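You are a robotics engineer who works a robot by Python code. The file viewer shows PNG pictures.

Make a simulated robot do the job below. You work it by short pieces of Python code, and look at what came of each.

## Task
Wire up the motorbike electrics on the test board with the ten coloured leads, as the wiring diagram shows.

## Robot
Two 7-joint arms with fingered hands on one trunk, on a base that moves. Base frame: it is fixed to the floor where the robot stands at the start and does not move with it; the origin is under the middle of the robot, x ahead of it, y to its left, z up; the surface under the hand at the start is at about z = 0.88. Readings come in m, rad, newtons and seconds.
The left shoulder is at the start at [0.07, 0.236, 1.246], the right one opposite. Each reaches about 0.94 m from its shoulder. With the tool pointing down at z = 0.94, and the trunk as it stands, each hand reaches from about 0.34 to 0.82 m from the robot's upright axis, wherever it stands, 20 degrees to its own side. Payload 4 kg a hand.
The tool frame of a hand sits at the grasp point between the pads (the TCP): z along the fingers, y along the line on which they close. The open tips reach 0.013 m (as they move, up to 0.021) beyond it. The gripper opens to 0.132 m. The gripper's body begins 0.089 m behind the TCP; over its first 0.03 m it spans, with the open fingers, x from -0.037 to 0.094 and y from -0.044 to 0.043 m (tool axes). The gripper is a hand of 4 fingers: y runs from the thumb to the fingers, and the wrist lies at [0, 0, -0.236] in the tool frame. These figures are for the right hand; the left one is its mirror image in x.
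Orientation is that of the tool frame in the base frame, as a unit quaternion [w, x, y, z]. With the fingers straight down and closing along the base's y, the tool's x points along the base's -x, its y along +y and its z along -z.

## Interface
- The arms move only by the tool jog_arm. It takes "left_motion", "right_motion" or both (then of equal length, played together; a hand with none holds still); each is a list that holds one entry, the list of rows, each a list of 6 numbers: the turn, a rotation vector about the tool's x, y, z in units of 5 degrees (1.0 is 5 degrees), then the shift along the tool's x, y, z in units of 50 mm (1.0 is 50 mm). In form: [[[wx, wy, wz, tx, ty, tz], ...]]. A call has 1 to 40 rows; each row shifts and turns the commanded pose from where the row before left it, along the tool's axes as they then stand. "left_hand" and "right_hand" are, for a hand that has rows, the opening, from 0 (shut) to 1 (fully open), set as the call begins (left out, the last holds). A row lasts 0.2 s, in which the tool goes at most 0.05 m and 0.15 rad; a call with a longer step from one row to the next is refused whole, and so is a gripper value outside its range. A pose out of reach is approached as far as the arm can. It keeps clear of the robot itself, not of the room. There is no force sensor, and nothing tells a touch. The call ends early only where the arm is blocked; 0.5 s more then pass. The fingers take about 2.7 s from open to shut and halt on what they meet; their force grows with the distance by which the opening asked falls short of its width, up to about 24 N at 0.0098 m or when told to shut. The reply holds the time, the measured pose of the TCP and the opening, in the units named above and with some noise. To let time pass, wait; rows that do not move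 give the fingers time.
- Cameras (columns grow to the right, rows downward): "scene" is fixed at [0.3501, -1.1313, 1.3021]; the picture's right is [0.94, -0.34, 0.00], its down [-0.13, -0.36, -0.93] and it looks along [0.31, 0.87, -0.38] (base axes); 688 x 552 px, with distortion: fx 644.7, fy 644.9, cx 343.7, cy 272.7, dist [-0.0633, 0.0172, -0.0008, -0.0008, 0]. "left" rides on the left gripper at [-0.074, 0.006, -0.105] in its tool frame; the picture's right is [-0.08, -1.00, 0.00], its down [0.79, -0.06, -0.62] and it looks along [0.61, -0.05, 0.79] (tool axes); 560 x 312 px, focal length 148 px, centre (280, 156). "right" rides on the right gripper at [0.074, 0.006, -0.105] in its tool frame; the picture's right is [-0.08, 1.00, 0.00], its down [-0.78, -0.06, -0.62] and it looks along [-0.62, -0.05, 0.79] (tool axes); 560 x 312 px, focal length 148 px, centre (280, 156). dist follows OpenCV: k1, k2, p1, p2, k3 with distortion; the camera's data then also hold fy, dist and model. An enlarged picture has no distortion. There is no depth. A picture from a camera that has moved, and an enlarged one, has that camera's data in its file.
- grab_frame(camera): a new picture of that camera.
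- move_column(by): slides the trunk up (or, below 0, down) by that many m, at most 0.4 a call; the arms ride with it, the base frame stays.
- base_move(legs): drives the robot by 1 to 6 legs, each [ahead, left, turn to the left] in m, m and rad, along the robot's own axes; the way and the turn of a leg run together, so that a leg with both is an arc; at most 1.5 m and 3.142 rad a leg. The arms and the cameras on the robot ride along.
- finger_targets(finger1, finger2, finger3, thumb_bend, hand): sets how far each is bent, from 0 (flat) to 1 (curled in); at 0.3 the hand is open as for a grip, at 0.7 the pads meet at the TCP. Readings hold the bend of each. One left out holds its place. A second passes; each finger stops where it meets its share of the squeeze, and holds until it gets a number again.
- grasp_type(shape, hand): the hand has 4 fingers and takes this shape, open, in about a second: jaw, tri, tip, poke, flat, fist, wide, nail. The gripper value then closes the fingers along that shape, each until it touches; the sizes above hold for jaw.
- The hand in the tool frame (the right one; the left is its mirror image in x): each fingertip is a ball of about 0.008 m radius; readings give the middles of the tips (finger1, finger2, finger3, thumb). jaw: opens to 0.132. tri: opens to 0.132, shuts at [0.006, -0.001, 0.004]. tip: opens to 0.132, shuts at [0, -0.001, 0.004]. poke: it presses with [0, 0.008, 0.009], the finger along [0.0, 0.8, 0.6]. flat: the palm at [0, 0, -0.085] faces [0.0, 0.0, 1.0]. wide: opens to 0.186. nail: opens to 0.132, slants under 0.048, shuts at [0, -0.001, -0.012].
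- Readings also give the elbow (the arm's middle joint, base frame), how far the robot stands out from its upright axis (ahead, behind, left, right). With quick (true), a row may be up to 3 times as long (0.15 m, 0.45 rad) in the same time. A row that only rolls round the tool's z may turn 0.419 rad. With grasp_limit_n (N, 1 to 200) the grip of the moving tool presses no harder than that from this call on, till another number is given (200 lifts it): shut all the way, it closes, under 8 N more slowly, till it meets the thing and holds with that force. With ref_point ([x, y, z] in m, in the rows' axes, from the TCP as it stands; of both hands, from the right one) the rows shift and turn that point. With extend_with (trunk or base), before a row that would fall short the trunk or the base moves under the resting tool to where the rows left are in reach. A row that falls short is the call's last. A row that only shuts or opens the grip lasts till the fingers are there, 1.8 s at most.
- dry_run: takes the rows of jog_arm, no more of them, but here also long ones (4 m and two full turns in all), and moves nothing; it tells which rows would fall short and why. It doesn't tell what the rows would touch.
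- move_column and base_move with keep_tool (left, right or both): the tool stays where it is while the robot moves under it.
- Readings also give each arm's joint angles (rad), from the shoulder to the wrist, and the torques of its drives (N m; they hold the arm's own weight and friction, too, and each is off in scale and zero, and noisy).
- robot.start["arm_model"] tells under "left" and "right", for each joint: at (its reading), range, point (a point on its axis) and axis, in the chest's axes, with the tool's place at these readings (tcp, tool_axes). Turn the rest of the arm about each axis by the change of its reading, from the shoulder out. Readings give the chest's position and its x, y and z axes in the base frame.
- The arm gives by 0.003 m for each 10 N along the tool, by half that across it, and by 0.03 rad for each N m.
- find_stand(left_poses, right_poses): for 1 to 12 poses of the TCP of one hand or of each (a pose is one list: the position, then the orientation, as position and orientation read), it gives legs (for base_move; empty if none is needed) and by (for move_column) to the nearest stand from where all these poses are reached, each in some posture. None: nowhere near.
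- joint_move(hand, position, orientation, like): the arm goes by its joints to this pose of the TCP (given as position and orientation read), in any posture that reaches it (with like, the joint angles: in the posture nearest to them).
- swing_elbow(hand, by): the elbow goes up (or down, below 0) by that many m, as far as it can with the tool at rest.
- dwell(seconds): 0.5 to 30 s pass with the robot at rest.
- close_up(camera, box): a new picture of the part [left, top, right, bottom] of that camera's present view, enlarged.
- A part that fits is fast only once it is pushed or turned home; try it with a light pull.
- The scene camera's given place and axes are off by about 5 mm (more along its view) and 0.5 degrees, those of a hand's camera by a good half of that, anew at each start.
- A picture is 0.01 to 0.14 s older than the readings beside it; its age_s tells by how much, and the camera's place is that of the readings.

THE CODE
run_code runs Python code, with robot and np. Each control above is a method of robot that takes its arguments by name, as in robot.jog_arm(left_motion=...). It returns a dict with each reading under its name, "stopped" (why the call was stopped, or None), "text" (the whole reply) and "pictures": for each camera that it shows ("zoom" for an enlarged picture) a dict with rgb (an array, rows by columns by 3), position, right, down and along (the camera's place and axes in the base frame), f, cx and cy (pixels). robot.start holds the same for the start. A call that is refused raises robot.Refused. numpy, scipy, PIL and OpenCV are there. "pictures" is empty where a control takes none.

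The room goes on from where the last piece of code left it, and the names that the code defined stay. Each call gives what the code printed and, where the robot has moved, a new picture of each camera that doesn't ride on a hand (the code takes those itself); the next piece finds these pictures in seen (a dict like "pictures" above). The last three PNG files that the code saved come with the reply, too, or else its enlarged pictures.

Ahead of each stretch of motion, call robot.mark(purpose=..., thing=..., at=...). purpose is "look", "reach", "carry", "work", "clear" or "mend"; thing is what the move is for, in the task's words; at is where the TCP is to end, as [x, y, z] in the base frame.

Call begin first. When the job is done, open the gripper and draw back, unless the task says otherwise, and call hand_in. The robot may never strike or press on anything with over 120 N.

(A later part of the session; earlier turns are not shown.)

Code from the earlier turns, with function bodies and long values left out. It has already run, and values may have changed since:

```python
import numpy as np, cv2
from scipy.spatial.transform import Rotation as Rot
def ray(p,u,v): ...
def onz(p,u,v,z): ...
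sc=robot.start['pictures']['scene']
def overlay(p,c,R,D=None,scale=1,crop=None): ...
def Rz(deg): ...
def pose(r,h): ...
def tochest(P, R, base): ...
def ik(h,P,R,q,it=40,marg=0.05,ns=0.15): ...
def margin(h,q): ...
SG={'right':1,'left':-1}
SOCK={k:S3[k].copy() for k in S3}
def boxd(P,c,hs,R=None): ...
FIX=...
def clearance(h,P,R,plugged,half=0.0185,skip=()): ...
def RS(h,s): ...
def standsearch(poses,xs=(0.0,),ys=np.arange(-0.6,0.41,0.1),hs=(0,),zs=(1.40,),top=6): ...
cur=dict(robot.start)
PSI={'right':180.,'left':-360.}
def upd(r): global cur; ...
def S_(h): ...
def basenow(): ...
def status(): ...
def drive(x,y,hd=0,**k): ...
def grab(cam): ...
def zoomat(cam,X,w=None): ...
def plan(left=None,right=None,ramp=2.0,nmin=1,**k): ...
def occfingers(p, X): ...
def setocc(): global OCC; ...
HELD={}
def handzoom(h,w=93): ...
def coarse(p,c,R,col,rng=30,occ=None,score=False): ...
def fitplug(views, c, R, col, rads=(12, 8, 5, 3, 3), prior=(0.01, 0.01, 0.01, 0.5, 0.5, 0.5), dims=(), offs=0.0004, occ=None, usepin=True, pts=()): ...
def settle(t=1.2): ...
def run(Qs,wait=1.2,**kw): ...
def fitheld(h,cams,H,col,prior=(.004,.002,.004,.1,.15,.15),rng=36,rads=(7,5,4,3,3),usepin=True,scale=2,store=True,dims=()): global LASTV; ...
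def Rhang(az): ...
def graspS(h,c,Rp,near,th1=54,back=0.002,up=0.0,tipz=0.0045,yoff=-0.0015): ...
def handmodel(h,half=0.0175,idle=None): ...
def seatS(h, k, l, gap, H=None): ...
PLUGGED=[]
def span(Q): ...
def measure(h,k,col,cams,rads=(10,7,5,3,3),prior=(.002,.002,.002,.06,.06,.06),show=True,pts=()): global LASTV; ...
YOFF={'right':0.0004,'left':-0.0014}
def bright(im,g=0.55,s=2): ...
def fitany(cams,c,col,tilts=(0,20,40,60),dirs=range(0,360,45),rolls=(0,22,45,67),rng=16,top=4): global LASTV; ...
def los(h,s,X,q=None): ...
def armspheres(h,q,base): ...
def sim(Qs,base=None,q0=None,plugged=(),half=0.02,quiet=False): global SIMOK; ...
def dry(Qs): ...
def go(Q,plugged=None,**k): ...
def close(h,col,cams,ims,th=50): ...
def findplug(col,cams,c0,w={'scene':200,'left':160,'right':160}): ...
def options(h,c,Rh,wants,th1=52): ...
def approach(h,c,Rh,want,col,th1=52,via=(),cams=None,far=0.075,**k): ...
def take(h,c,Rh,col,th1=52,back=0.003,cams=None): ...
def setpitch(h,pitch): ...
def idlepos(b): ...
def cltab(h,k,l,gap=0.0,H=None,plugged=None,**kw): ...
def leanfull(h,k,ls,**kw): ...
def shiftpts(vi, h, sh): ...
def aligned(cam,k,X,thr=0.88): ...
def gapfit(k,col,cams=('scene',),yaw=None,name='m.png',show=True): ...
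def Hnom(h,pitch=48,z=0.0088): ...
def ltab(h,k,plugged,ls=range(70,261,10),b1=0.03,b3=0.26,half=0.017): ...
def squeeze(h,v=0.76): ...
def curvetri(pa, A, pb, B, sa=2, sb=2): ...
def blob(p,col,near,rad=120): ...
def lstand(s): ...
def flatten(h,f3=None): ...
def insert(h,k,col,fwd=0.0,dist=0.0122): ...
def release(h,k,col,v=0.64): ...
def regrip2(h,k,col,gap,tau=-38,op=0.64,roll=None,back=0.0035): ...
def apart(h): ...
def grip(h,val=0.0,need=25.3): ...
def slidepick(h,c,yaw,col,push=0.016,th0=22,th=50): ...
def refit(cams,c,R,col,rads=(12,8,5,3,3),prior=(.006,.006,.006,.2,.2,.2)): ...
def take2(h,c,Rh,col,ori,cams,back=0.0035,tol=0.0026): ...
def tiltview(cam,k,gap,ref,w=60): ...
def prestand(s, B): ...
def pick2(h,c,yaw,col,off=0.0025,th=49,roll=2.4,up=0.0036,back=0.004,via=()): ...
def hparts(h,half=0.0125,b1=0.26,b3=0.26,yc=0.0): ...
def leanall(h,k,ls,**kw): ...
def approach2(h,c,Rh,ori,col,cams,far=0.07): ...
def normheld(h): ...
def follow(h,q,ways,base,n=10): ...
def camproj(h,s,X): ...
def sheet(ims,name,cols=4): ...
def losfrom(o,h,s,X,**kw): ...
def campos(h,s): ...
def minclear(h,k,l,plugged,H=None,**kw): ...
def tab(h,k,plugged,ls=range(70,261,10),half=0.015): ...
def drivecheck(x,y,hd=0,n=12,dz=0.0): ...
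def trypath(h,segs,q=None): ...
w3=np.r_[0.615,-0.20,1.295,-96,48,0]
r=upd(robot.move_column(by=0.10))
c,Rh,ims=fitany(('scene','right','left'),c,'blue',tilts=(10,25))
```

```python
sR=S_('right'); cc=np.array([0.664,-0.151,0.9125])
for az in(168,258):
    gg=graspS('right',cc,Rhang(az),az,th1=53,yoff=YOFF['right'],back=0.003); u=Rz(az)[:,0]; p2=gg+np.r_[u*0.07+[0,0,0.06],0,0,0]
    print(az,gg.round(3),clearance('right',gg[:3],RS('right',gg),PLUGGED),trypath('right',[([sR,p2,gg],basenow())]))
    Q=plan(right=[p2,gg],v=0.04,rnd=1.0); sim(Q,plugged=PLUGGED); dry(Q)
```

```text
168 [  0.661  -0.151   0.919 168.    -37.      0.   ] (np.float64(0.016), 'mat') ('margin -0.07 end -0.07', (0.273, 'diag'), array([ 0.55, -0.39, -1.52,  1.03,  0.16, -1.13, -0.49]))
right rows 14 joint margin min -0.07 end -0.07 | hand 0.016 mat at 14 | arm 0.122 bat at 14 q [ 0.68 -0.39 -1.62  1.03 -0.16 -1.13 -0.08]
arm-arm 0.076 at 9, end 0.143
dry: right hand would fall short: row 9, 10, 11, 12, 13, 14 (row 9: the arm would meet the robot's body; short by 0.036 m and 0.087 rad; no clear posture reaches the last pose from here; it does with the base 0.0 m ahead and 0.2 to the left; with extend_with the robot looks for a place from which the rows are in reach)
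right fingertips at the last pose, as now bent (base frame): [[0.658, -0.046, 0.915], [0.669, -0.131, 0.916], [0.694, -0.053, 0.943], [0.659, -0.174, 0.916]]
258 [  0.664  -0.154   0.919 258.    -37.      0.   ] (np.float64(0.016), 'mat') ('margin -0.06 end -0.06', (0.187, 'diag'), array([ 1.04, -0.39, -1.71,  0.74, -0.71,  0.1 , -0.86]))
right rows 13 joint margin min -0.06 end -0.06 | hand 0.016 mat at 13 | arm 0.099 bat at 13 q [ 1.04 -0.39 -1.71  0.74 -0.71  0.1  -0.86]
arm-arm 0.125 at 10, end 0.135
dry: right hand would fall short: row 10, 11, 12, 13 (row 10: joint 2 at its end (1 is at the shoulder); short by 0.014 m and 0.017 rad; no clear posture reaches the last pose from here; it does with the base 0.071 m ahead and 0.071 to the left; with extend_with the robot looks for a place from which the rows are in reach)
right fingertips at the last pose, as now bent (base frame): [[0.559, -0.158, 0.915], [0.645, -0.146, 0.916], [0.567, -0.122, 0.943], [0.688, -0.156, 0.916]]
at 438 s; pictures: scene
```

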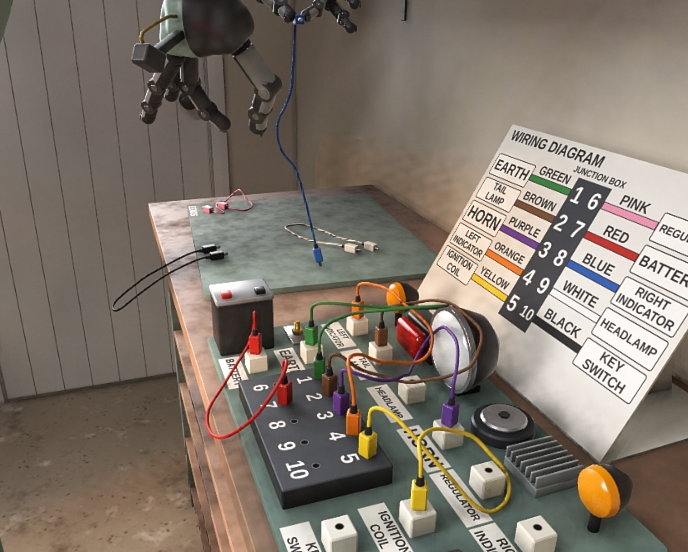

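```python
def simkeep(h,Bn,n=10):
    b0_=np.array(basenow()); o='right' if h=='left' else 'left'; q=np.array(cur[h+'_joint angles']); qo=np.array(cur[o+'_joint angles']); s=S_(h); so=S_(o); ms=[];dd=[];ac=[]
    HM=handmodel(h,0.02); Wh=np.c_[HM[:,:3]@RS(h,s).T+s[:3],HM[:,3]]; HO=handmodel(o,0.02); Wo0=np.vstack([np.c_[HO[:,:3]@RS(o,so).T+so[:3],HO[:,3]],armspheres(o,qo,tuple(b0_))])
    for t in np.linspace(0,1,n+1):
        b=b0_.copy(); b[:3]+=t*(np.array([Bn[0],Bn[1],np.radians(Bn[2])])-b0_[:3]); q,e=ik(h,*tochest(s[:3],RS(h,s),tuple(b)),q,it=14,marg=0.01,ns=0.1); ms.append(margin(h,q) if e<2e-3 else -e)
        A=np.vstack([Wh,armspheres(h,q,tuple(b))]); Wo=Wo0.copy(); Wo[:,:3]=(Wo0[:,:3]-[b0_[0],b0_[1],0])@Rz(np.degrees(b[2]-b0_[2])).T+[b[0],b[1],0]
        dd.append((np.linalg.norm(A[:,None,:3]-Wo[None,:,:3],axis=2)-A[:,None,3]-Wo[None,:,3]).min()); AA=np.vstack([A,Wo]); ac.append(min((round(float((boxd(AA[:,:3],*FIX[k])-AA[:,3]).min()),3),k) for k in FIX))
    dh=np.degrees(b[2]-b0_[2]); so2=so.copy(); so2[:2]=Rz(dh)[:2,:2]@(so[:2]-b0_[:2])+b[:2]; so2[3]+=dh
    print(Bn,'margin %.2f end %.2f'%(min(ms),ms[-1]),'arm-arm %.3f'%min(dd),min(ac),q.round(2),'other at',so2.round(3)); return so2,tuple(b)
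for Bn in((0.06,-0.26,0),(0.04,-0.30,0),(0.03,-0.34,0),(0.05,-0.30,-10)):
    so2,bb=simkeep('left',Bn)
    for az in(168,258):
        gg=graspS('right',cc,Rhang(az),az,th1=53,yoff=YOFF['right'],back=0.003); u=Rz(az)[:,0]; p2=gg+np.r_[u*0.07+[0,0,0.06],0,0,0]
        print('   ',az,trypath('right',[([so2,p2,gg],bb)]))
```

```text
(0.06, -0.26, 0) margin 0.29 end 0.31 arm-arm 0.059 (0.091, 'shelf') [ 1.6   0.76 -1.36  1.61 -1.16  0.6   2.53] other at [  0.485  -0.19    1.186 257.474 -25.04    0.157]
    168 ('margin 0.07 end 0.14', (0.236, 'shelf'), array([ 1.15, -0.26, -1.85,  0.89, -1.02, -0.84,  1.29]))
    258 ('margin 0.49 end 0.56', (0.145, 'diag'), array([ 1.18,  0.16, -1.78,  1.03, -0.58,  0.13, -0.52]))
(0.04, -0.3, 0) margin 0.26 end 0.26 arm-arm 0.097 (0.091, 'shelf') [ 1.65  0.78 -1.42  1.49 -1.21  0.68  2.4 ] other at [  0.465  -0.23    1.186 257.474 -25.04    0.157]
    168 ('margin 0.01 end 0.02', (0.256, 'shelf'), array([ 1.05, -0.38, -1.66,  0.61, -0.82, -0.92,  0.91]))
    258 ('margin 0.39 end 0.39', (0.145, 'diag'), array([ 1.18, -0.01, -1.8 ,  0.78, -0.59,  0.22, -0.52]))
(0.03, -0.34, 0) margin 0.21 end 0.21 arm-arm 0.126 (0.091, 'shelf') [ 1.69  0.8  -1.48  1.4  -1.26  0.76  2.28] other at [  0.455  -0.27    1.186 257.474 -25.04    0.157]
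    168 ('margin -0.01 end -0.01', (0.267, 'shelf'), array([ 0.8 , -0.39, -1.28,  0.63, -0.05, -1.16, -0.06]))
    258 ('margin 0.19 end 0.19', (0.145, 'diag'), array([ 1.17, -0.21, -1.86,  0.49, -0.58,  0.34, -0.51]))
(0.05, -0.3, -10) margin 0.25 end 0.25 arm-arm 0.130 (0.091, 'shelf') [ 1.57  1.09 -1.3   1.72 -1.21  0.64  2.49] other at [  0.481  -0.305   1.186 247.474 -25.04    0.157]
    168 ('margin -0.02 end -0.02', (0.267, 'diag'), array([ 0.81, -0.39, -1.42,  0.75, -0.29, -1.17,  0.15]))
    258 ('margin 0.03 end 0.03', (0.145, 'diag'), array([ 1.15, -0.37, -1.97,  0.38, -0.59,  0.45, -0.55]))
at 438 s; pictures: none, as the robot has not moved
```

```python
robot.mark(purpose='reach',thing='blue lead, second plug',at=[0.66,-0.155,0.919])
r=drive(0.05,-0.28,0,keep_tool='left'); PSI['right']+=32; print(r.get('stopped')); settle(0.6); status()
c=findplug('blue',('scene','right'),np.array([0.65,-0.148,0.912]),w={'scene':114,'right':93})
c,Rh,ims=fitany(('scene','right','left'),c,'blue',tilts=(0,10,25)); sheet(ims,'t.png',3)
options('right',c,Rh,range(170,351,90),th1=53)
```

```text
None
t 443.1 base [0.0429, -0.2857, 0.007] chest [0.0514, -0.2811, 1.4295]
left [  0.6156  -0.1959   1.294  -95.2843  47.92    -0.1482] open 0.0134 q [ 1.62  0.79 -1.36  1.58 -1.19  0.64  2.48]
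right [  0.4736  -0.2083   1.1859 257.6974 -25.0731   0.0607] open 0.0266 q [ 1.9   0.38 -1.8   2.11 -0.92  0.03  0.43]
found [ 0.6577 -0.1534  0.9115] [0.0014 0.0014]
[([0.17, -0.15, -0.97], 0.64), ([0.17, -0.14, -0.97], 0.63), ([0.17, -0.15, -0.97], 0.64), ([0.17, -0.14, -0.97], 0.63)]
blue c [ 0.6601 -0.1485  0.9113] axis [ 0.1739 -0.141  -0.9746] tilt 13 to az -39 face az -11 tip z over mat -0.7 offs [[-0.5, -0.1, -0.4], [0.3, 0.0, 0.0]] e 0.63
170 [  0.656  -0.147   0.917 174.655 -48.157   8.946] (np.float64(-0.0012452155418351124), 'mat') 0.17
260 [  0.659  -0.15    0.918 265.953 -30.244  13.276] (np.float64(-0.0023376068904187447), 'mat') 0.51
350 [  0.662  -0.148   0.918 345.134 -25.347  -6.592] (np.float64(0.012554621561816625), 'mat') -1
at 444 s; pictures: scene, t.png
```

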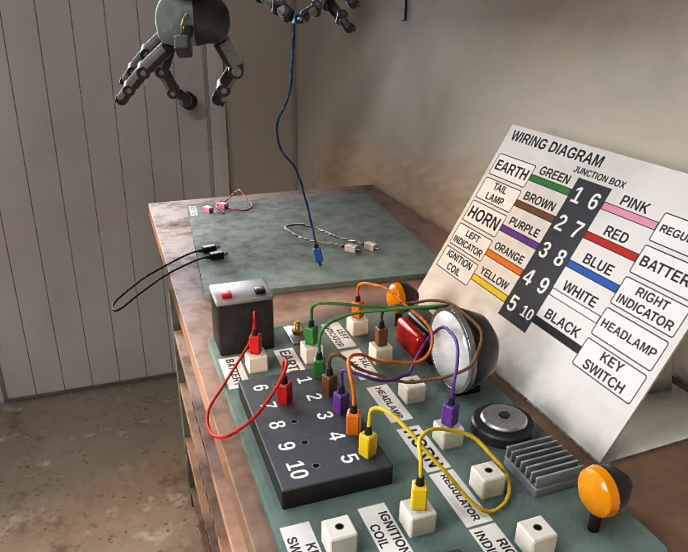

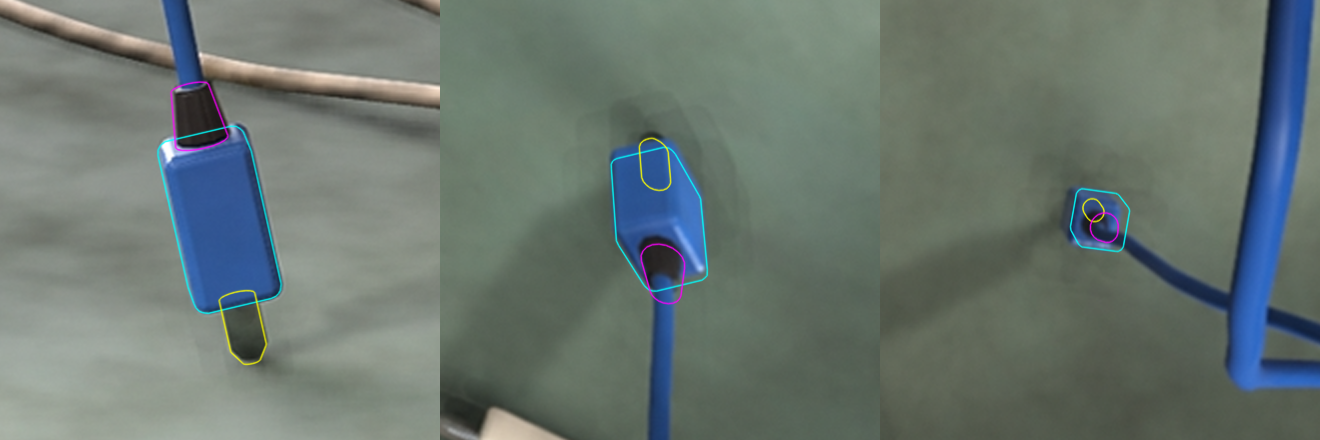

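```python
c=np.array([0.659,-0.151,0.9114]); ori=(262,-30.5,7)
c,Rh=approach2('right',c,Rh,ori,'blue',('right','scene','left'),far=0.08)
options('right',c,Rh,(260,),th1=53); print(cur['right_bend'])
```

```text
right rows 14 joint margin min 0.41 end 0.56 | hand 0.015 mat at 14 | arm 0.128 li at 12 q [ 1.23  0.16 -1.8   1.13 -0.64 -0.05 -0.49]
arm-arm 0.064 at 4, end 0.099
dry ok
right at [  0.6552  -0.1777   0.9273 262.3464 -30.5363   7.2626] err mm [0.8 0.5 1. ] deg [ 0.35 -0.04  0.26] settled [0.7 0.6 1.2] open 0.0266 t 447.0
blue [ 0.6604 -0.1477  0.9107] axis [ 0.177 -0.114 -0.977] az -12 e 0.45
260 [  0.659  -0.15    0.917 264.916 -32.036  13.529] (np.float64(-0.0038126290129120305), 'mat') 0.53
[0.02, 0.62, 0.02, 0.62]
at 447 s; pictures: scene, t.png
```

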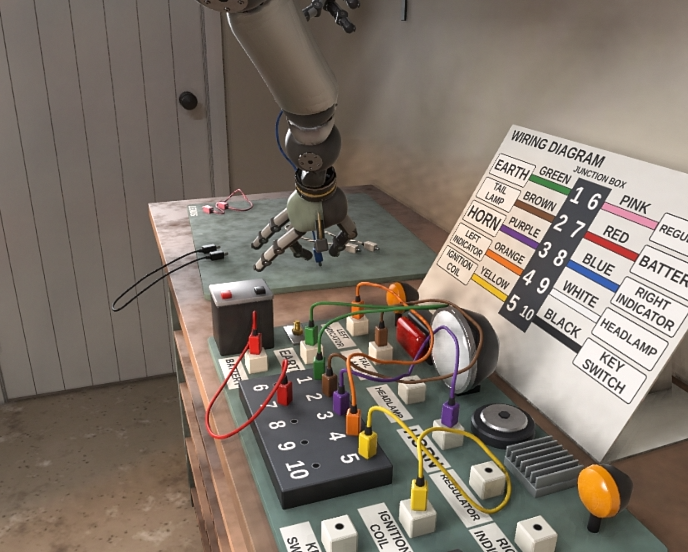

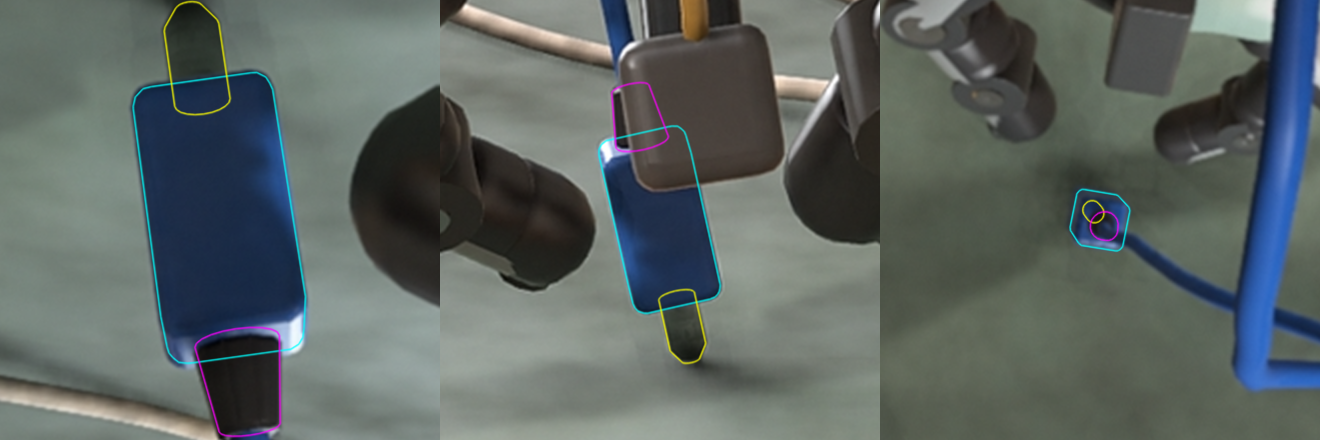

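```python
def take3(h,c,Rh,col,ori,cams,back=0.0035,tol=0.0026,short=0.0008):
    g=np.r_[0.,0.,0.,np.array(ori,float)]; aim=c-Rh[:,0]*back; g[:3]=aim-RS(h,g)@[0,YOFF[h],0.004+short]; assert np.linalg.norm(g[:3]-S_(h)[:3])<0.08
    robot.mark(purpose='reach',thing=col+' lead, second plug',at=[float(x) for x in g[:3]])
    if not go(plan(**{h:[g]},v=0.012,ramp=1.5),wait=0.6): return c,Rh
    c2,R2,ims=refit(cams,c,Rh,col); P,R=pose(cur,h); err=R.T@(c2-R2[:,0]*back-P)-[0,YOFF[h],0.004]; print('plug off the aim, tool mm',(err*1000).round(1))
    if np.abs(err[[0,2]]).max()<tol and abs(err[1])<0.005:
        squeeze(h); ims=ims[:1]+fitheld(h,cams,(R.T@(c2-P),R.T@R2),col,rng=24); normheld(h)
    else: print('NOT CLOSED')
    sheet(ims,'t.png',len(ims)); return c2,R2
c,Rh=take3('right',c,Rh,'blue',(262,-31,7),('right','left'))
```

```text
right rows 4 joint margin min 0.46 end 0.46 | hand 0.007 mat at 4 | arm 0.131 li at 0 q [ 1.25  0.06 -1.89  1.03 -0.58  0.01 -0.42]
arm-arm 0.083 at 4, end 0.083
dry ok
right at [  0.6592  -0.1499   0.9175 261.6257 -31.0369   6.7058] err mm [-0.  -0.2 -0.8] deg [-0.37 -0.04 -0.29] settled [-0.8  0.1  0.5] open 0.0266 t 448.5
blue [ 0.6594 -0.149   0.9111] axis [ 0.172 -0.116 -0.978] az -13 e 0.42
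plug off the aim, tool mm [ 0.5  0.5 -0.9]
right [0.02, 0.64, 0.02, 0.71] tips [[-0.0002, 0.018, 0.0063], [0.0, -0.0069, 0.0024]] apart 25.2 t 449.6
blue right c [ 0.6556 -0.1464  0.9098] axis [ 0.1662 -0.0912 -0.9819] | in tool mm [1.5 5.6 6.9] pitch 55.6 side -4.7 offs [[0.0, 0.0, 0.0]] e 0.29 []
at 450 s; pictures: scene, t.png
```

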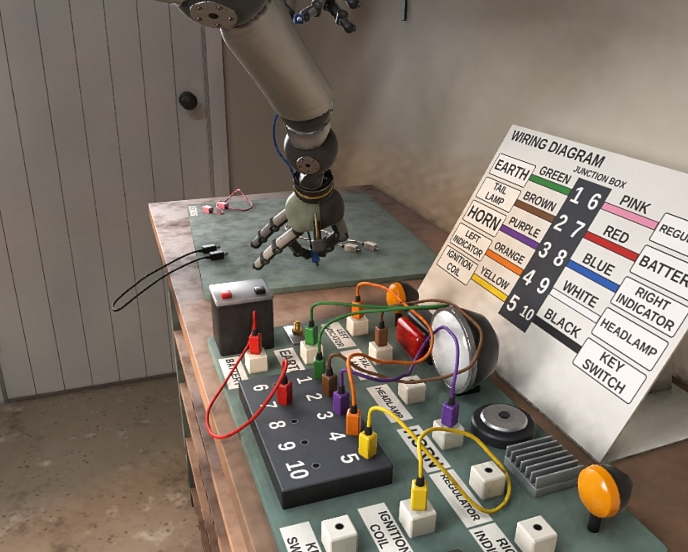

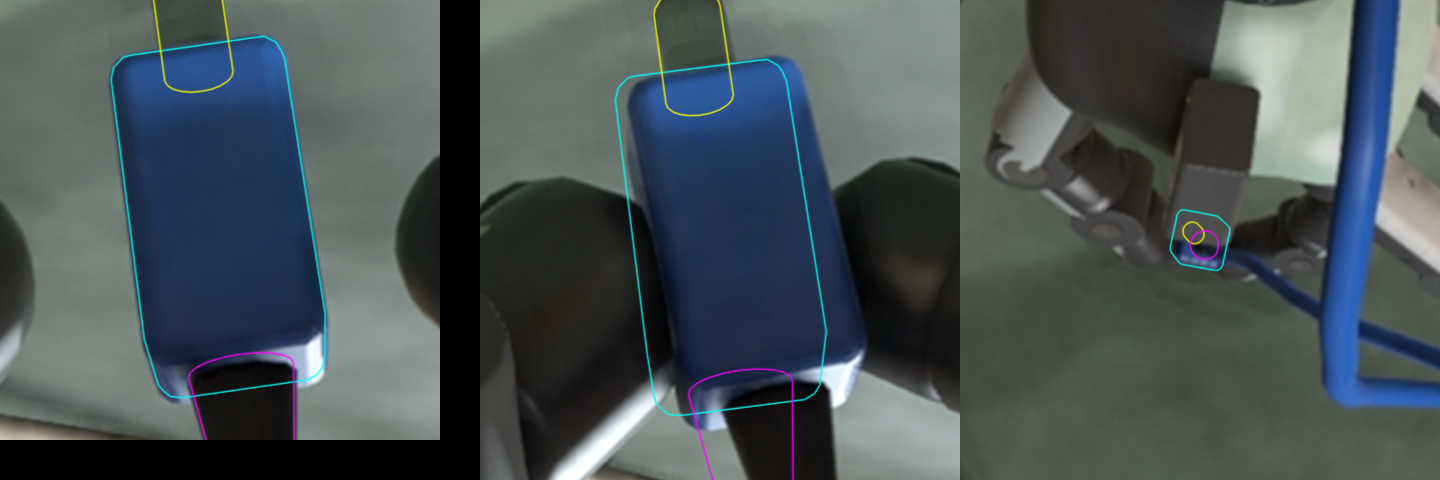

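```python
def refitheld(h,cams,col,sides=(-8,0,8),pitches=(0,),rads=(16,10,7,5,3,3),prior=(.004,.004,.004,.15,.2,.2)):
    setocc(); ct,Rp=HELD[h]; P,Rt=pose(cur,h); c0=P+Rt@ct; V=[handzoom(h) if k==h else zoomat(k,c0) for k in cams]; out=[]
    for sd in sides:
      for pt in pitches:
        R=Rt@Rp@Rot.from_euler('zy',[sd,pt],degrees=True).as_matrix(); uv,sc_=coarse(V[0],c0,R,col,50,occfingers,True); o,d=ray(V[0],*uv); out.append((sc_,o+d*np.linalg.norm(c0-o),R))
    sc_,c1,R=max(out,key=lambda t:t[0]); c1,R1,D,O,e=fitplug(V,c1,R,col,rads=rads,prior=prior,occ=occfingers)
    HELD[h]=(Rt.T@(c1-P),Rt.T@R1); normheld(h); a=HELD[h][1][:,0]
    print(col,h,'in tool',(HELD[h][0]*1000).round(1),'pitch %.1f side %.1f'%(np.degrees(np.arctan2(a[2],a[0]*SG[h])),np.degrees(np.arcsin(a[1]))),'twist %.1f'%np.degrees(np.arcsin(HELD[h][1][1,2])),'e %.2f'%e,np.round(np.array(O[1:])*1000,1).tolist())
    return [overlay(p,c1+o,R1,scale=2,crop=480) for p,o in zip(V,O)]
ims=refitheld('right',('right','scene'),'blue',sides=(-12,-8,-4,0,4,8,12)); sheet(ims,'t.png',2)
```

```text
blue right in tool [2.8 7.5 4.2] pitch 55.0 side -9.4 twist 0.9 e 0.52 [[0.6, -0.0, 0.4]]
at 450 s; pictures: t.png
```

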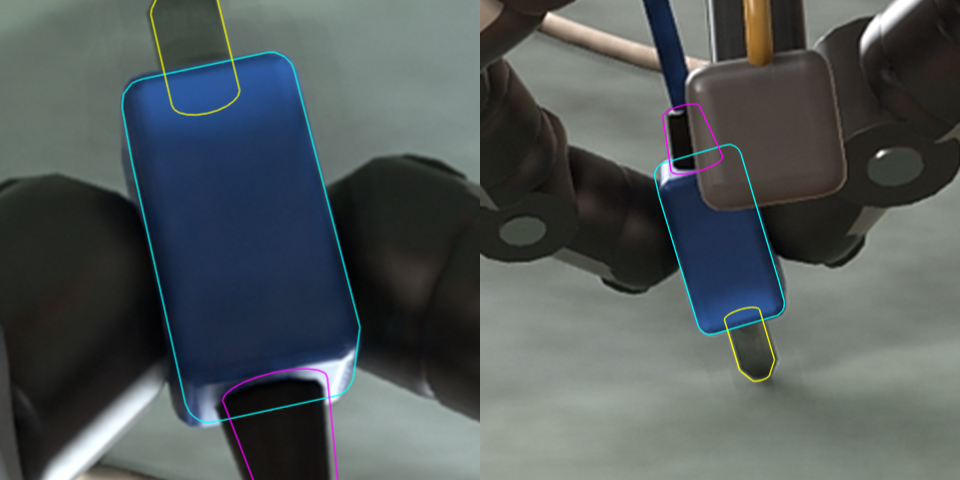

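```python
leanall('right','8',range(115,161,5),b1=0.03,b3=0.26,half=0.0125,yc=0.0065)
leanall('left','RIND',range(140,221,10),b1=0.26,b3=0.26,half=0.0125,yc=0.001)
gR=seatS('right','8',135,0); print(gR)
for l in(150,170,190):
    gL=seatS('left','RIND',l,0); print(l,gL)
    o=standsearch([('left',gL),('right',gR)],xs=(0.0,0.08),ys=(-0.6,-0.5),hs=(0,-15,-30),zs=(1.43,),top=5)
```

```text
r 8 115 f2 14p7 th -2p4
r 8 120 f2 13p7 th 0p4
r 8 125 f2 12p7 th 2p4
r 8 130 f2 12p7 th 5p4
r 8 135 f2 11p7 th 8p4
r 8 140 f2 9p7 th 10p4
r 8 145 f2 8p7 th 13p4
r 8 150 f2 6p7 th 16p4
r 8 155 f2 4p7 th 19p4 f3 18p7
r 8 160 f2 2p7 f3 17p7
l RIND 140 f2 10coil th 18ri f1 -5coil
l RIND 150 f2 12coil f1 4coil
l RIND 160 f2 15coil f1 12coil
l RIND 170 f2 18coil
l RIND 180 
l RIND 190 
l RIND 200 th 20coil
l RIND 210 th 14coil
l RIND 220 f2 19ri th 9coil f3 17ri
[  0.4954  -0.6115   0.9327 219.3859 -34.4521 -11.4492]
150 [   0.6294   -0.8057    0.9354 -208.7858  -39.8435    0.813 ]
(0.68, 0.08, -0.6, -15, 1.43, [0.68, 0.69])
(0.65, 0.0, -0.6, -15, 1.43, [0.65, 0.69])
(0.59, 0.08, -0.6, -30, 1.43, [0.78, 0.59])
(0.57, 0.08, -0.5, -30, 1.43, [0.71, 0.57])
(0.55, 0.0, -0.5, -30, 1.43, [0.71, 0.55])
170 [   0.6281   -0.8079    0.9354 -188.7858  -39.8435    0.813 ]
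(0.58, 0.08, -0.6, -30, 1.43, [0.58, 0.59])
(0.55, 0.08, -0.5, -30, 1.43, [0.55, 0.57])
(0.55, 0.08, -0.6, -15, 1.43, [0.55, 0.69])
(0.55, 0.0, -0.5, -30, 1.43, [0.55, 0.55])
(0.51, 0.0, -0.6, -15, 1.43, [0.51, 0.69])
190 [   0.6276   -0.8104    0.9354 -168.7858  -39.8435    0.813 ]
(0.42, 0.0, -0.6, -30, 1.43, [0.56, 0.42])
(0.36, 0.08, -0.6, -15, 1.43, [0.36, 0.69])
(0.34, 0.08, -0.6, -30, 1.43, [0.34, 0.59])
(0.33, 0.08, -0.5, -30, 1.43, [0.33, 0.57])
(0.32, 0.0, -0.5, -30, 1.43, [0.32, 0.55])
at 450 s; pictures: none, as the robot has not moved
```

```python
B=(0.03,-0.58,-10); bb=(B[0],B[1],np.radians(B[2]),1.43)
gR=seatS('right','8',138,0); gL=seatS('left','RIND',172,0)
cR=np.r_[0.50,-0.635,1.13,gR[3:]]; cL=np.r_[0.59,-0.42,1.14,-205,-35,0]
pR=prestand(cR,B); pL=prestand(cL,B); print(pR,pL)
sL=S_('left'); sR=S_('right')
wl=np.r_[0.61,-0.10,1.26,-120,25,0]; wr=sR+[-0.02,-0.025,0.06,-5,0,-4]
Q=plan(left=[wl,pL],right=[wr,pR],v=0.04,rnd=1.0,ramp=2.5); span(Q); qq=sim(Q,plugged=PLUGGED); dry(Q)
print(trypath('right',[([cR,gR+[0,0,0.05,0,0,0],gR],bb)],qq['right']))
wL=np.r_[0.59,-0.44,1.05,-215,-28,0]
print(trypath('left',[([cL,wL,np.r_[0.58,-0.62,1.13,-200,-35,0],gL+[0,0,0.08,0,0,0],gL],bb)],qq['left']))
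for pk in([0.30,-0.88,1.02,200,-15,0],[0.33,-0.90,1.0,200,-20,0],[0.36,-0.92,1.0,190,-10,0]):
    print(trypath('right',[([cR,gR,gR+[-0.04,-0.04,0.1,0,0,0],np.array(pk,float)],bb)],qq['right']))
```

```text
[  0.524   -0.2507   1.13   226.7125 -34.4521 -11.4492] [   0.574    -0.023     1.14   -194.6734  -35.        0.    ]
span [0.36 0.36 0.34 0.32 0.3  0.29 0.27 0.26 0.25 0.23 0.22 0.21 0.21 0.2  0.2  0.2  0.21 0.21 0.22 0.23 0.23]
left rows 20 joint margin min 0.09 end 0.23 | hand 0.068 shelf at 5 | arm 0.065 shelf at 5 q [ 1.85  1.19 -2.01  2.28 -0.91 -0.45  0.69]
right rows 20 joint margin min 0.40 end 0.40 | hand 0.006 mat at 0 | arm 0.140 mat at 0 q [ 1.37  0.65 -1.49  2.11 -0.99 -0.3   0.44]
arm-arm 0.074 at 11, end 0.109
dry ok
('margin 0.43 end 0.73', (0.018, 'scenecam'), array([ 0.94,  0.55, -1.58,  1.78, -0.6 , -0.47, -0.09]))
('margin 0.17 end 0.23', (0.226, 'shelf'), array([ 1.16, -0.17, -1.81,  0.99, -0.84, -0.87,  1.01]))
('margin -0.00 end -0.00', (0.016, 'scenecam'), array([ 0.79,  1.28, -1.22,  2.5 , -1.24, -0.59,  0.52]))
('margin 0.10 end 0.10', (0.016, 'scenecam'), array([ 0.95,  1.38, -1.52,  2.41, -0.88, -0.59,  0.23]))
('margin 0.22 end 0.24', (0.016, 'scenecam'), array([ 1.16,  1.19, -1.56,  2.26, -1.23, -0.46,  0.63]))
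at 450 s; pictures: scene
```

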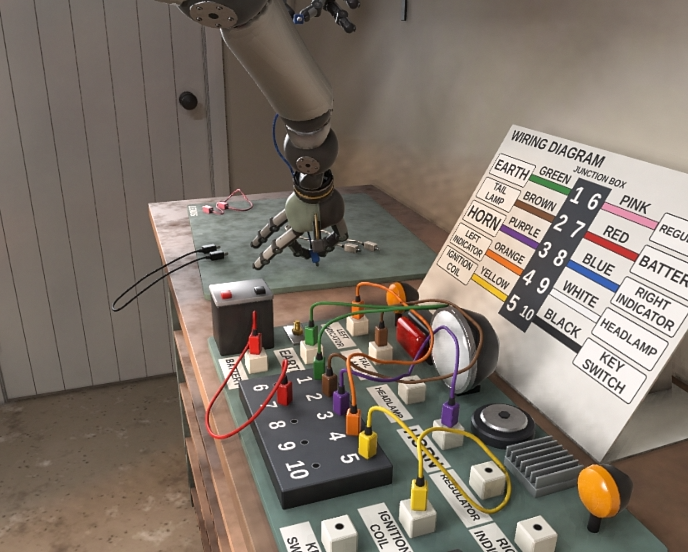

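```python
print(FIX['scenecam'])
def tp(h,ways,base,q):
    ms=[];ac=[]
    for a,b in zip(ways[:-1],ways[1:]):
        for t in np.linspace(0,1,6)[1:]:
            s=a+(b-a)*t; q,e=ik(h,*tochest(s[:3],RS(h,s),base),q,it=14,marg=0.01,ns=0.1); ms.append(margin(h,q) if e<2e-3 else -e); A=armspheres(h,q,base)
            ac.append(min((round(float((boxd(A[:,:3],*FIX[k])-A[:,3]).min()),3),k) for k in('shelf','wall','diag','scenecam')))
    return round(float(min(ms)),2),round(float(ms[-1]),2),min(ac),q
pk=np.r_[0.36,-0.90,1.0,195,-12,0]
for Bc in((0.03,-0.58,0),(0.08,-0.58,0),(0.03,-0.50,-10),(0.08,-0.52,-8),(0.0,-0.52,-15),(0.03,-0.45,-20),(0.0,-0.6,0),(0.08,-0.6,8)):
    bb=(Bc[0],Bc[1],np.radians(Bc[2]),1.43)
    r1=tp('right',[cR,gR],bb,qq['right']); r2=tp('right',[gR,gR+[-0.04,-0.04,0.1,0,0,0],pk],bb,r1[3]); r3=tp('left',[cL,wL,np.r_[0.58,-0.62,1.13,-200,-35,0],gL+[0,0,0.08,0,0,0],gL],bb,qq['left'])
    print(Bc,r1[:3],r2[:3],r3[:3])
```

```text
(array([ 0.3501, -1.1313,  1.3021]), array([0.012, 0.012, 0.012]), None)
(0.03, -0.58, 0) (0.3, 0.6, (0.001, 'scenecam')) (0.1, 0.12, (-0.002, 'scenecam')) (0.02, 0.02, (0.237, 'shelf'))
(0.08, -0.58, 0) (0.15, 0.47, (-0.011, 'scenecam')) (-0.01, 0.01, (-0.032, 'scenecam')) (0.01, 0.05, (0.216, 'shelf'))
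(0.03, -0.5, -10) (0.41, 0.69, (0.072, 'scenecam')) (0.27, 0.32, (0.089, 'scenecam')) (0.01, 0.01, (0.225, 'shelf'))
(0.08, -0.52, -8) (0.23, 0.53, (0.024, 'scenecam')) (0.1, 0.15, (0.041, 'scenecam')) (0.01, 0.02, (0.186, 'shelf'))
(0.0, -0.52, -15) (0.56, 0.85, (0.088, 'scenecam')) (0.3, 0.3, (0.104, 'scenecam')) (0.11, 0.11, (0.23, 'shelf'))
(0.03, -0.45, -20) (0.56, 0.82, (0.139, 'scenecam')) (0.33, 0.33, (0.124, 'scenecam')) (0.01, 0.01, (0.19, 'shelf'))
(0.0, -0.6, 0) (0.41, 0.7, (0.006, 'scenecam')) (0.17, 0.18, (0.003, 'scenecam')) (0.06, 0.06, (0.243, 'shelf'))
(0.08, -0.6, 8) (0.07, 0.4, (-0.003, 'scenecam')) (-0.03, -0.02, (-0.047, 'scenecam')) (0.01, 0.02, (0.236, 'shelf'))
at 450 s; pictures: none, as the robot has not moved
```

```python
gL=seatS('left','RIND',165,0)
for Bc in((0.0,-0.54,-20),(0.02,-0.53,-24),(0.0,-0.56,-25),(0.03,-0.52,-28),(-0.02,-0.57,-20)):
    bb=(Bc[0],Bc[1],np.radians(Bc[2]),1.43)
    r1=tp('right',[cR,gR],bb,qq['right']); r2=tp('right',[gR,gR+[-0.04,-0.04,0.1,0,0,0],pk],bb,r1[3]); r3=tp('left',[cL,wL,np.r_[0.58,-0.62,1.13,-200,-35,0],gL+[0,0,0.08,0,0,0],gL],bb,qq['left'])
    A=np.vstack([armspheres('left',r3[3],bb),np.c_[handmodel('left')[:,:3]@RS('left',gL).T+gL[:3],handmodel('left')[:,3]]]); Bq=np.vstack([armspheres('right',r2[3],bb),np.c_[handmodel('right')[:,:3]@RS('right',pk).T+pk[:3],handmodel('right')[:,3]]])
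    print(Bc,r1[:3],r2[:3],r3[:3],'arm-arm %.3f'%(np.linalg.norm(A[:,None,:3]-Bq[None,:,:3],axis=2)-A[:,None,3]-Bq[None,:,3]).min())
```

```text
(0.0, -0.54, -20) (0.55, 0.78, (0.09, 'scenecam')) (0.27, 0.27, (0.099, 'scenecam')) (0.15, 0.39, (0.219, 'shelf')) arm-arm 0.092
(0.02, -0.53, -24) (0.55, 0.75, (0.096, 'scenecam')) (0.27, 0.27, (0.104, 'scenecam')) (0.09, 0.44, (0.186, 'shelf')) arm-arm 0.092
(0.0, -0.56, -25) (0.55, 0.63, (0.095, 'scenecam')) (0.25, 0.25, (0.095, 'scenecam')) (0.12, 0.56, (0.203, 'shelf')) arm-arm 0.092
(0.03, -0.52, -28) (0.54, 0.7, (0.109, 'scenecam')) (0.27, 0.27, (0.109, 'scenecam')) (0.05, 0.49, (0.165, 'shelf')) arm-arm 0.092
(-0.02, -0.57, -20) (0.55, 0.68, (0.086, 'scenecam')) (0.25, 0.25, (0.09, 'scenecam')) (0.19, 0.49, (0.236, 'shelf')) arm-arm 0.092
at 450 s; pictures: none, as the robot has not moved
```

```python
B=(0.0,-0.555,-20)
cR=np.r_[0.50,-0.635,1.13,gR[3:]]; cL=np.r_[0.60,-0.43,1.14,-215,-32,0]
pR=prestand(cR,B); pL=prestand(cL,B); print(pR,pL)
wl=np.r_[0.59,-0.08,1.26,-120,25,0]; wr=sR+[-0.02,-0.02,0.06,-5,0,-4]
Q=plan(left=[wl,pL],right=[wr,pR],v=0.04,rnd=1.0,ramp=2.5); span(Q)
robot.mark(purpose='carry',thing='blue lead',at=[float(x) for x in gR[:3]])
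Qa={h:Q[h][:5] for h in Q}; Qb={h:Q[h][4:] for h in Q}; print(Q['right'][4])
sim(Q,plugged=PLUGGED); ok=dry(Q) and SIMOK
if ok:
    run(Q,wait=0.2,right_hand=0.0); drivecheck(*B); print(cur['right_bend'],apart('right'))
    ims=refitheld('right',('right',),'blue',sides=(-6,-3,0,3,6))+refitheld('left',('left',),'blue',sides=(0,)); sheet(ims,'t.png',2)
```

```text
[  0.5485  -0.1821   1.13   236.7125 -34.4521 -11.4492] [   0.571     0.0448    1.14   -194.6734  -32.        0.    ]
span [0.36 0.36 0.34 0.32 0.31 0.29 0.28 0.26 0.25 0.24 0.22 0.22 0.21 0.2  0.2  0.2  0.21 0.21 0.22 0.22]
[  0.6461  -0.1606   0.9541 258.3082 -31.1666   4.0927]
left rows 19 joint margin min 0.07 end 0.31 | hand 0.083 shelf at 4 | arm 0.079 shelf at 4 q [ 1.88  1.35 -2.    2.2  -0.95 -0.31  0.49]
right rows 19 joint margin min 0.44 end 0.48 | hand 0.006 mat at 0 | arm 0.140 mat at 0 q [ 1.39  0.45 -1.49  1.86 -0.98 -0.17  0.26]
arm-arm 0.078 at 11, end 0.112
dry ok
left at [   0.5708    0.0466    1.1389 -194.8062  -31.7767   -0.1203] err mm [-0.3  1.7 -1.1] deg [-0.13  0.22 -0.12] settled [ 0.4  1.6 -0. ] open 0.0128 t 454.1
right at [  0.5464  -0.1814   1.1313 237.0244 -34.5196 -11.2966] err mm [-2.   0.7  1.3] deg [ 0.31 -0.07  0.15] settled [ 0.   0.7 -0.3] open 0.0106 t 454.1
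[('left', (0.143, 'bat', 0.75)), ('right', (0.119, 'scenecam', 1.0))]
[0.27, 0.65, 0.27, 0.71] 24.084019598065435
blue right in tool [3.3 5.5 3.8] pitch 56.3 side -5.7 twist 1.3 e 0.35 []
blue left in tool [ 1.6  1.4 11.6] pitch 37.8 side -0.6 twist -0.8 e 0.34 []
at 454 s; pictures: scene, t.png
```

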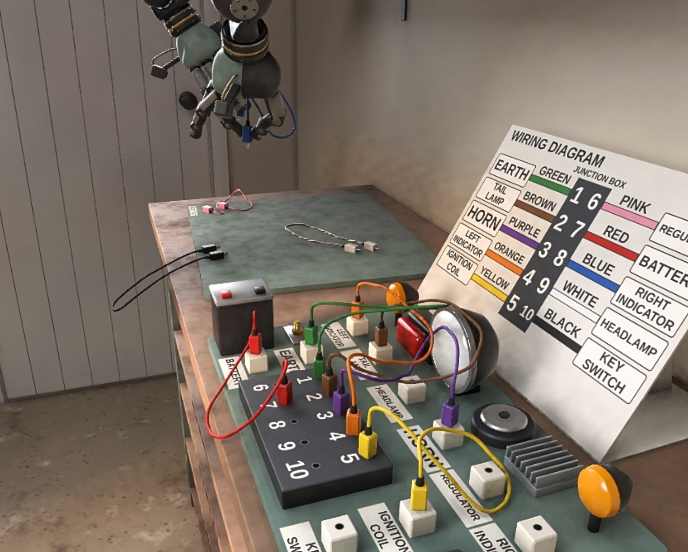

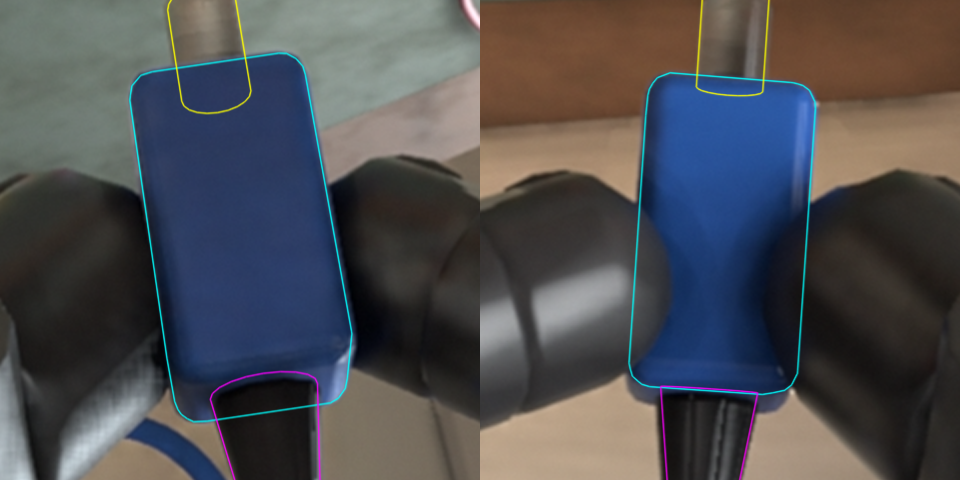

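```python
r=drive(*B); print(r.get('stopped')); settle(0.5); status()
setpitch('left',50.2)
ims=fitheld('left',('left',),HELD['left'],'blue',rng=16,rads=(5,4,3,3),prior=(.002,.002,.002,.1,.05,.1)); normheld('left')
ims+=fitheld('right',('right','scene'),HELD['right'],'blue',rng=16); normheld('right'); sheet(ims,'t.png',3)
leanall('right','8',range(125,151,5),b1=0.03,b3=0.26,half=0.0125,yc=0.0055)
hov=seatS('right','8',138,0.018); print(hov)
for s in([0.59,-0.44,1.05,-215,-28,0],[0.58,-0.43,1.05,-235,-30,0],[0.59,-0.43,1.05,-245,-25,0]):
    s=np.array(s,float); print(s,camproj('left',s,SOCK['8']+[0,0,0.015]),clearance('left',s[:3],RS('left',s),PLUGGED),losfrom(campos('left',s),'right',hov,SOCK['8']+[0,0,0.01],b1=0.03))
print('scene',losfrom(np.array(sc['position']),'right',hov,SOCK['8']+[0,0,0.004],b1=0.03),losfrom(np.array(sc['position']),'right',hov,SOCK['8']+[0,0,0.02],b1=0.03))
```

```text
None
t 456.9 base [0.0034, -0.5594, -0.348] chest [0.0061, -0.5591, 1.4286]
left [   0.6089   -0.4313    1.1389 -215.2329  -31.7561   -0.3203] open 0.0128 q [ 2.01  1.35 -2.13  2.22 -0.93 -0.3   0.5 ]
right [  0.5072  -0.6358   1.1304 216.6615 -34.6141 -11.3111] open 0.0107 q [ 1.62  0.44 -1.78  1.9  -0.75 -0.09  0.37]
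blue left c [ 0.6123 -0.4355  1.1316] axis [-0.1213  0.1316 -0.9839] | in tool mm [0.6 1.5 8.8] pitch 48.2 side -1.9 offs [] e 0.43 []
blue right c [ 0.5021 -0.6304  1.1261] axis [-0.0219  0.0352 -0.9991] | in tool mm [3.1 6.6 4.4] pitch 55.3 side -7.0 offs [[0.5, 0.1, 0.6]] e 0.46 []
r 8 125 f2 12p7 th 3p4
r 8 130 f2 12p7 th 5p4
r 8 135 f2 11p7 th 8p4
r 8 140 f2 9p7 th 10p4
r 8 145 f2 8p7 th 12p4
r 8 150 f2 6p7 th 15p4
[  0.4947  -0.6109   0.9515 219.2735 -34.3815  -8.4413]
[   0.59   -0.44    1.05 -215.    -28.      0.  ] [123.  56. 287.] (np.float64(0.08258017746599816), 'p1') 0.006
[   0.58   -0.43    1.05 -235.    -30.      0.  ] [175. 101. 319.] (np.float64(0.06867011146852778), 'bat') 0.008
[   0.59   -0.43    1.05 -245.    -25.      0.  ] [190. 119. 332.] (np.float64(0.061973411447061665), 'bat') 0.008
scene 0.016 0.005
at 458 s; pictures: scene, t.png
```

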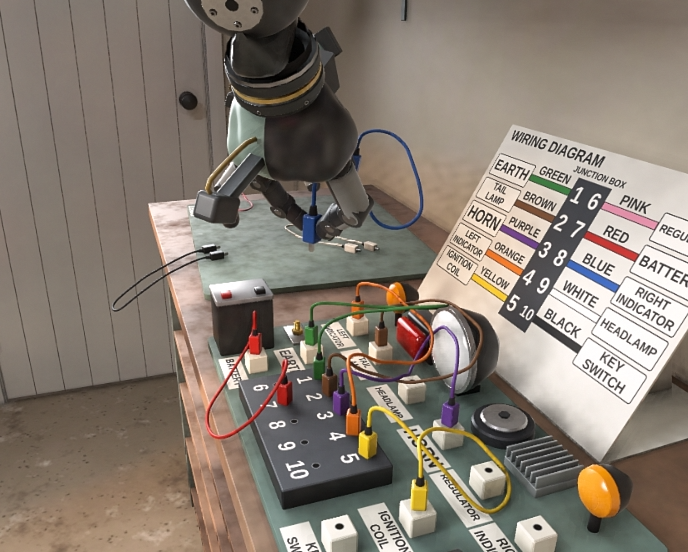

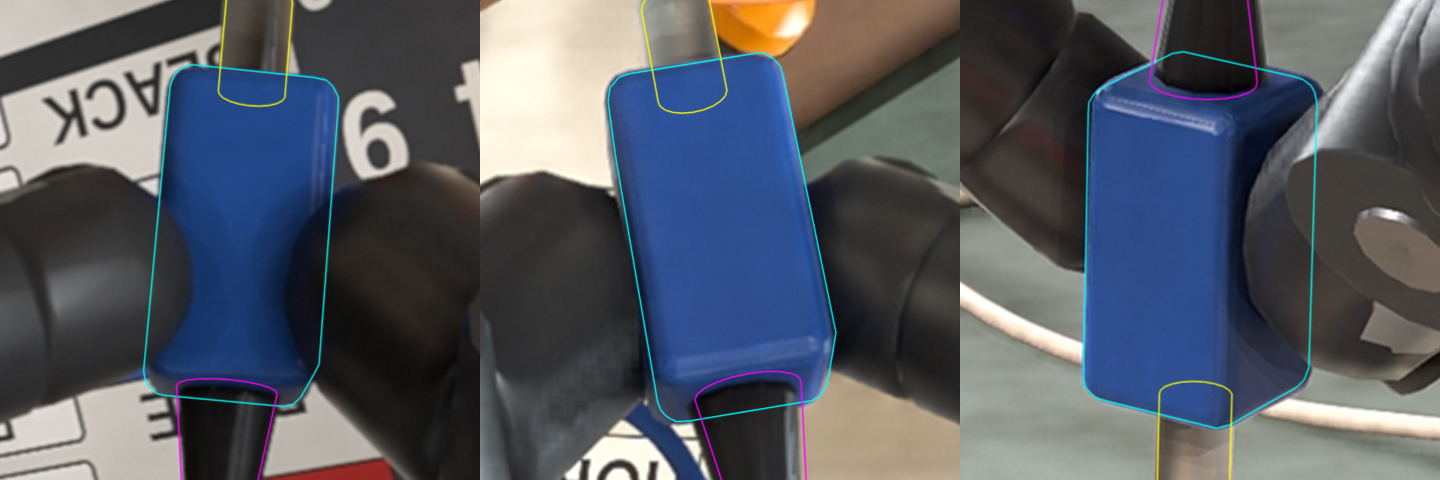

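```python
leanall('right','8',(138,),b1=0.27,b3=0.27,half=0.0125,yc=0.0055)
t=cltab('right','8',138,b1=0.27,b3=0.27,yc=0.0055); print(t)
robot.mark(purpose='carry',thing='blue plug to socket 8',at=[float(x) for x in hov[:3]])
if t['f1'][0]<0.008: flatten('right')
wL=np.r_[0.595,-0.45,1.06,-218,-28,0]
Q=plan(right=[hov+[0,0,0.07,0,0,0],hov],left=[wL],v=0.03,rnd=0.8,ramp=2.5); span(Q)
if go(Q,wait=0.8):
    measure('right','8','blue',('right','scene','left'),rads=(14,10,7,5,3,3),prior=(.003,.003,.003,.06,.1,.06))
```

```text
r 8 138 f2 10p7 th 9p4 f1 17jb
{'f2': (np.float64(0.007000968163967676), 'jb'), 'th': (np.float64(0.0027299283299885378), 'jb'), 'f1': (np.float64(0.016834911485158123), 'jb'), 'f3': (np.float64(0.026509646473071823), 'p7'), 'body': (np.float64(0.05651207020868354), 'jb')}
span [0.22 0.22 0.22 0.21 0.21 0.21 0.21 0.21 0.21 0.21]
left rows 9 joint margin min 0.32 end 0.41 | hand 0.089 p1 at 9 | arm 0.203 bat at 9 q [ 1.49  1.27 -1.8   2.11 -0.86 -0.39  0.38]
right rows 9 joint margin min 0.63 end 0.74 | hand 0.007 p4 at 9 | arm 0.079 scenecam at 5 q [ 1.18  0.34 -1.79  1.64 -0.6  -0.31 -0.02]
arm-arm 0.085 at 5, end 0.095
dry ok
left at [   0.5952   -0.4485    1.0618 -217.9019  -28.0969    0.003 ] err mm [0.2 1.5 1.8] deg [ 0.1 -0.1  0. ] settled [0.7 0.5 1. ] open 0.0128 t 460.0
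right at [  0.4946  -0.6107   0.9515 219.3598 -34.4889  -8.5666] err mm [-0.1  0.1 -0. ] deg [ 0.09 -0.11 -0.13] settled [ 0.1 -0.9 -1.6] open 0.0106 t 460.0
   right hole 0.98 [0.  0.8 0.9]
   scene hole 0.94 [ 0.1 -0.   0. ]
   left no hole 0.54
right 8 tip-hole mm [0.6 0.7 8.8] axis [-0.001  0.011 -1.   ] gap 18.6 | in tool [2.2 6.4 4.3] pitch 55.6 side -6.5 e 0.46
at 460 s; pictures: scene, m.png
```

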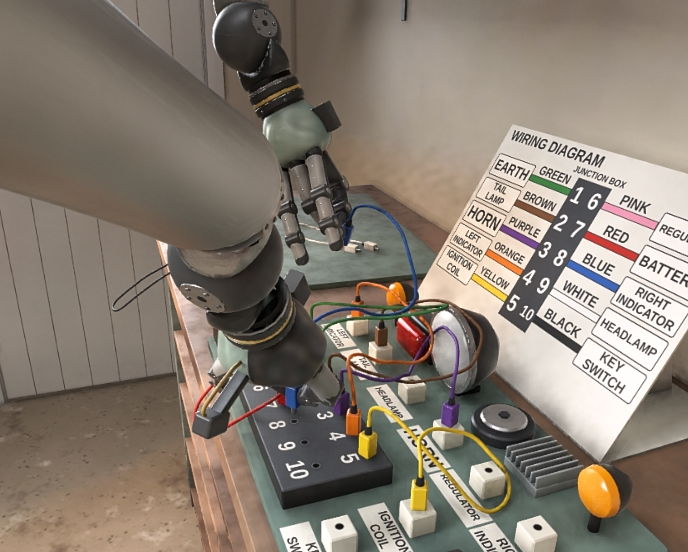

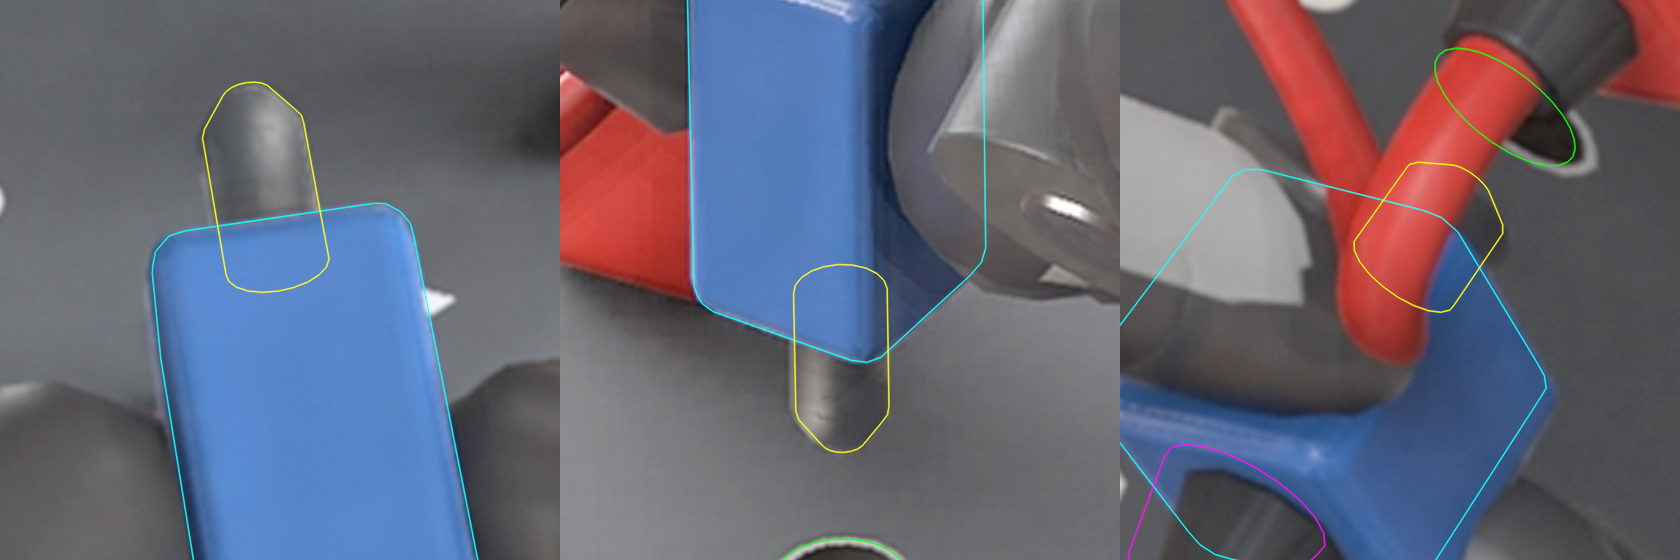

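```python
normheld('right'); insert('right','8','blue',fwd=-0.0006,dist=0.0128)
gapfit('8','blue')
```

```text
right at [  0.4935  -0.6103   0.9404 219.8853 -34.0797  -7.7277] err mm [-0.5  0.9  1.1] deg [0.16 0.07 0.18] settled [-1.4  0.8  0.1] open 0.0106 t 461.1
force [ 0.6  1.  -4.9]
tip-hole [-0.5  0.8 -2.4]
right at [  0.4956  -0.6099   0.9326 219.6924 -34.3175  -7.9942] err mm [2.6 0.8 5. ] deg [-0.19 -0.24 -0.27] settled [0.5 0.4 0. ] open 0.0111 t 462.4
force [  2.1   2.5 -14.7] dz -7.8
8 blue gap -0.0 xy [ 0.1 -0. ] axis [ 0.004  0.001 -1.   ] e 0.32 []
at 462 s; pictures: scene, t.png, m.png
```

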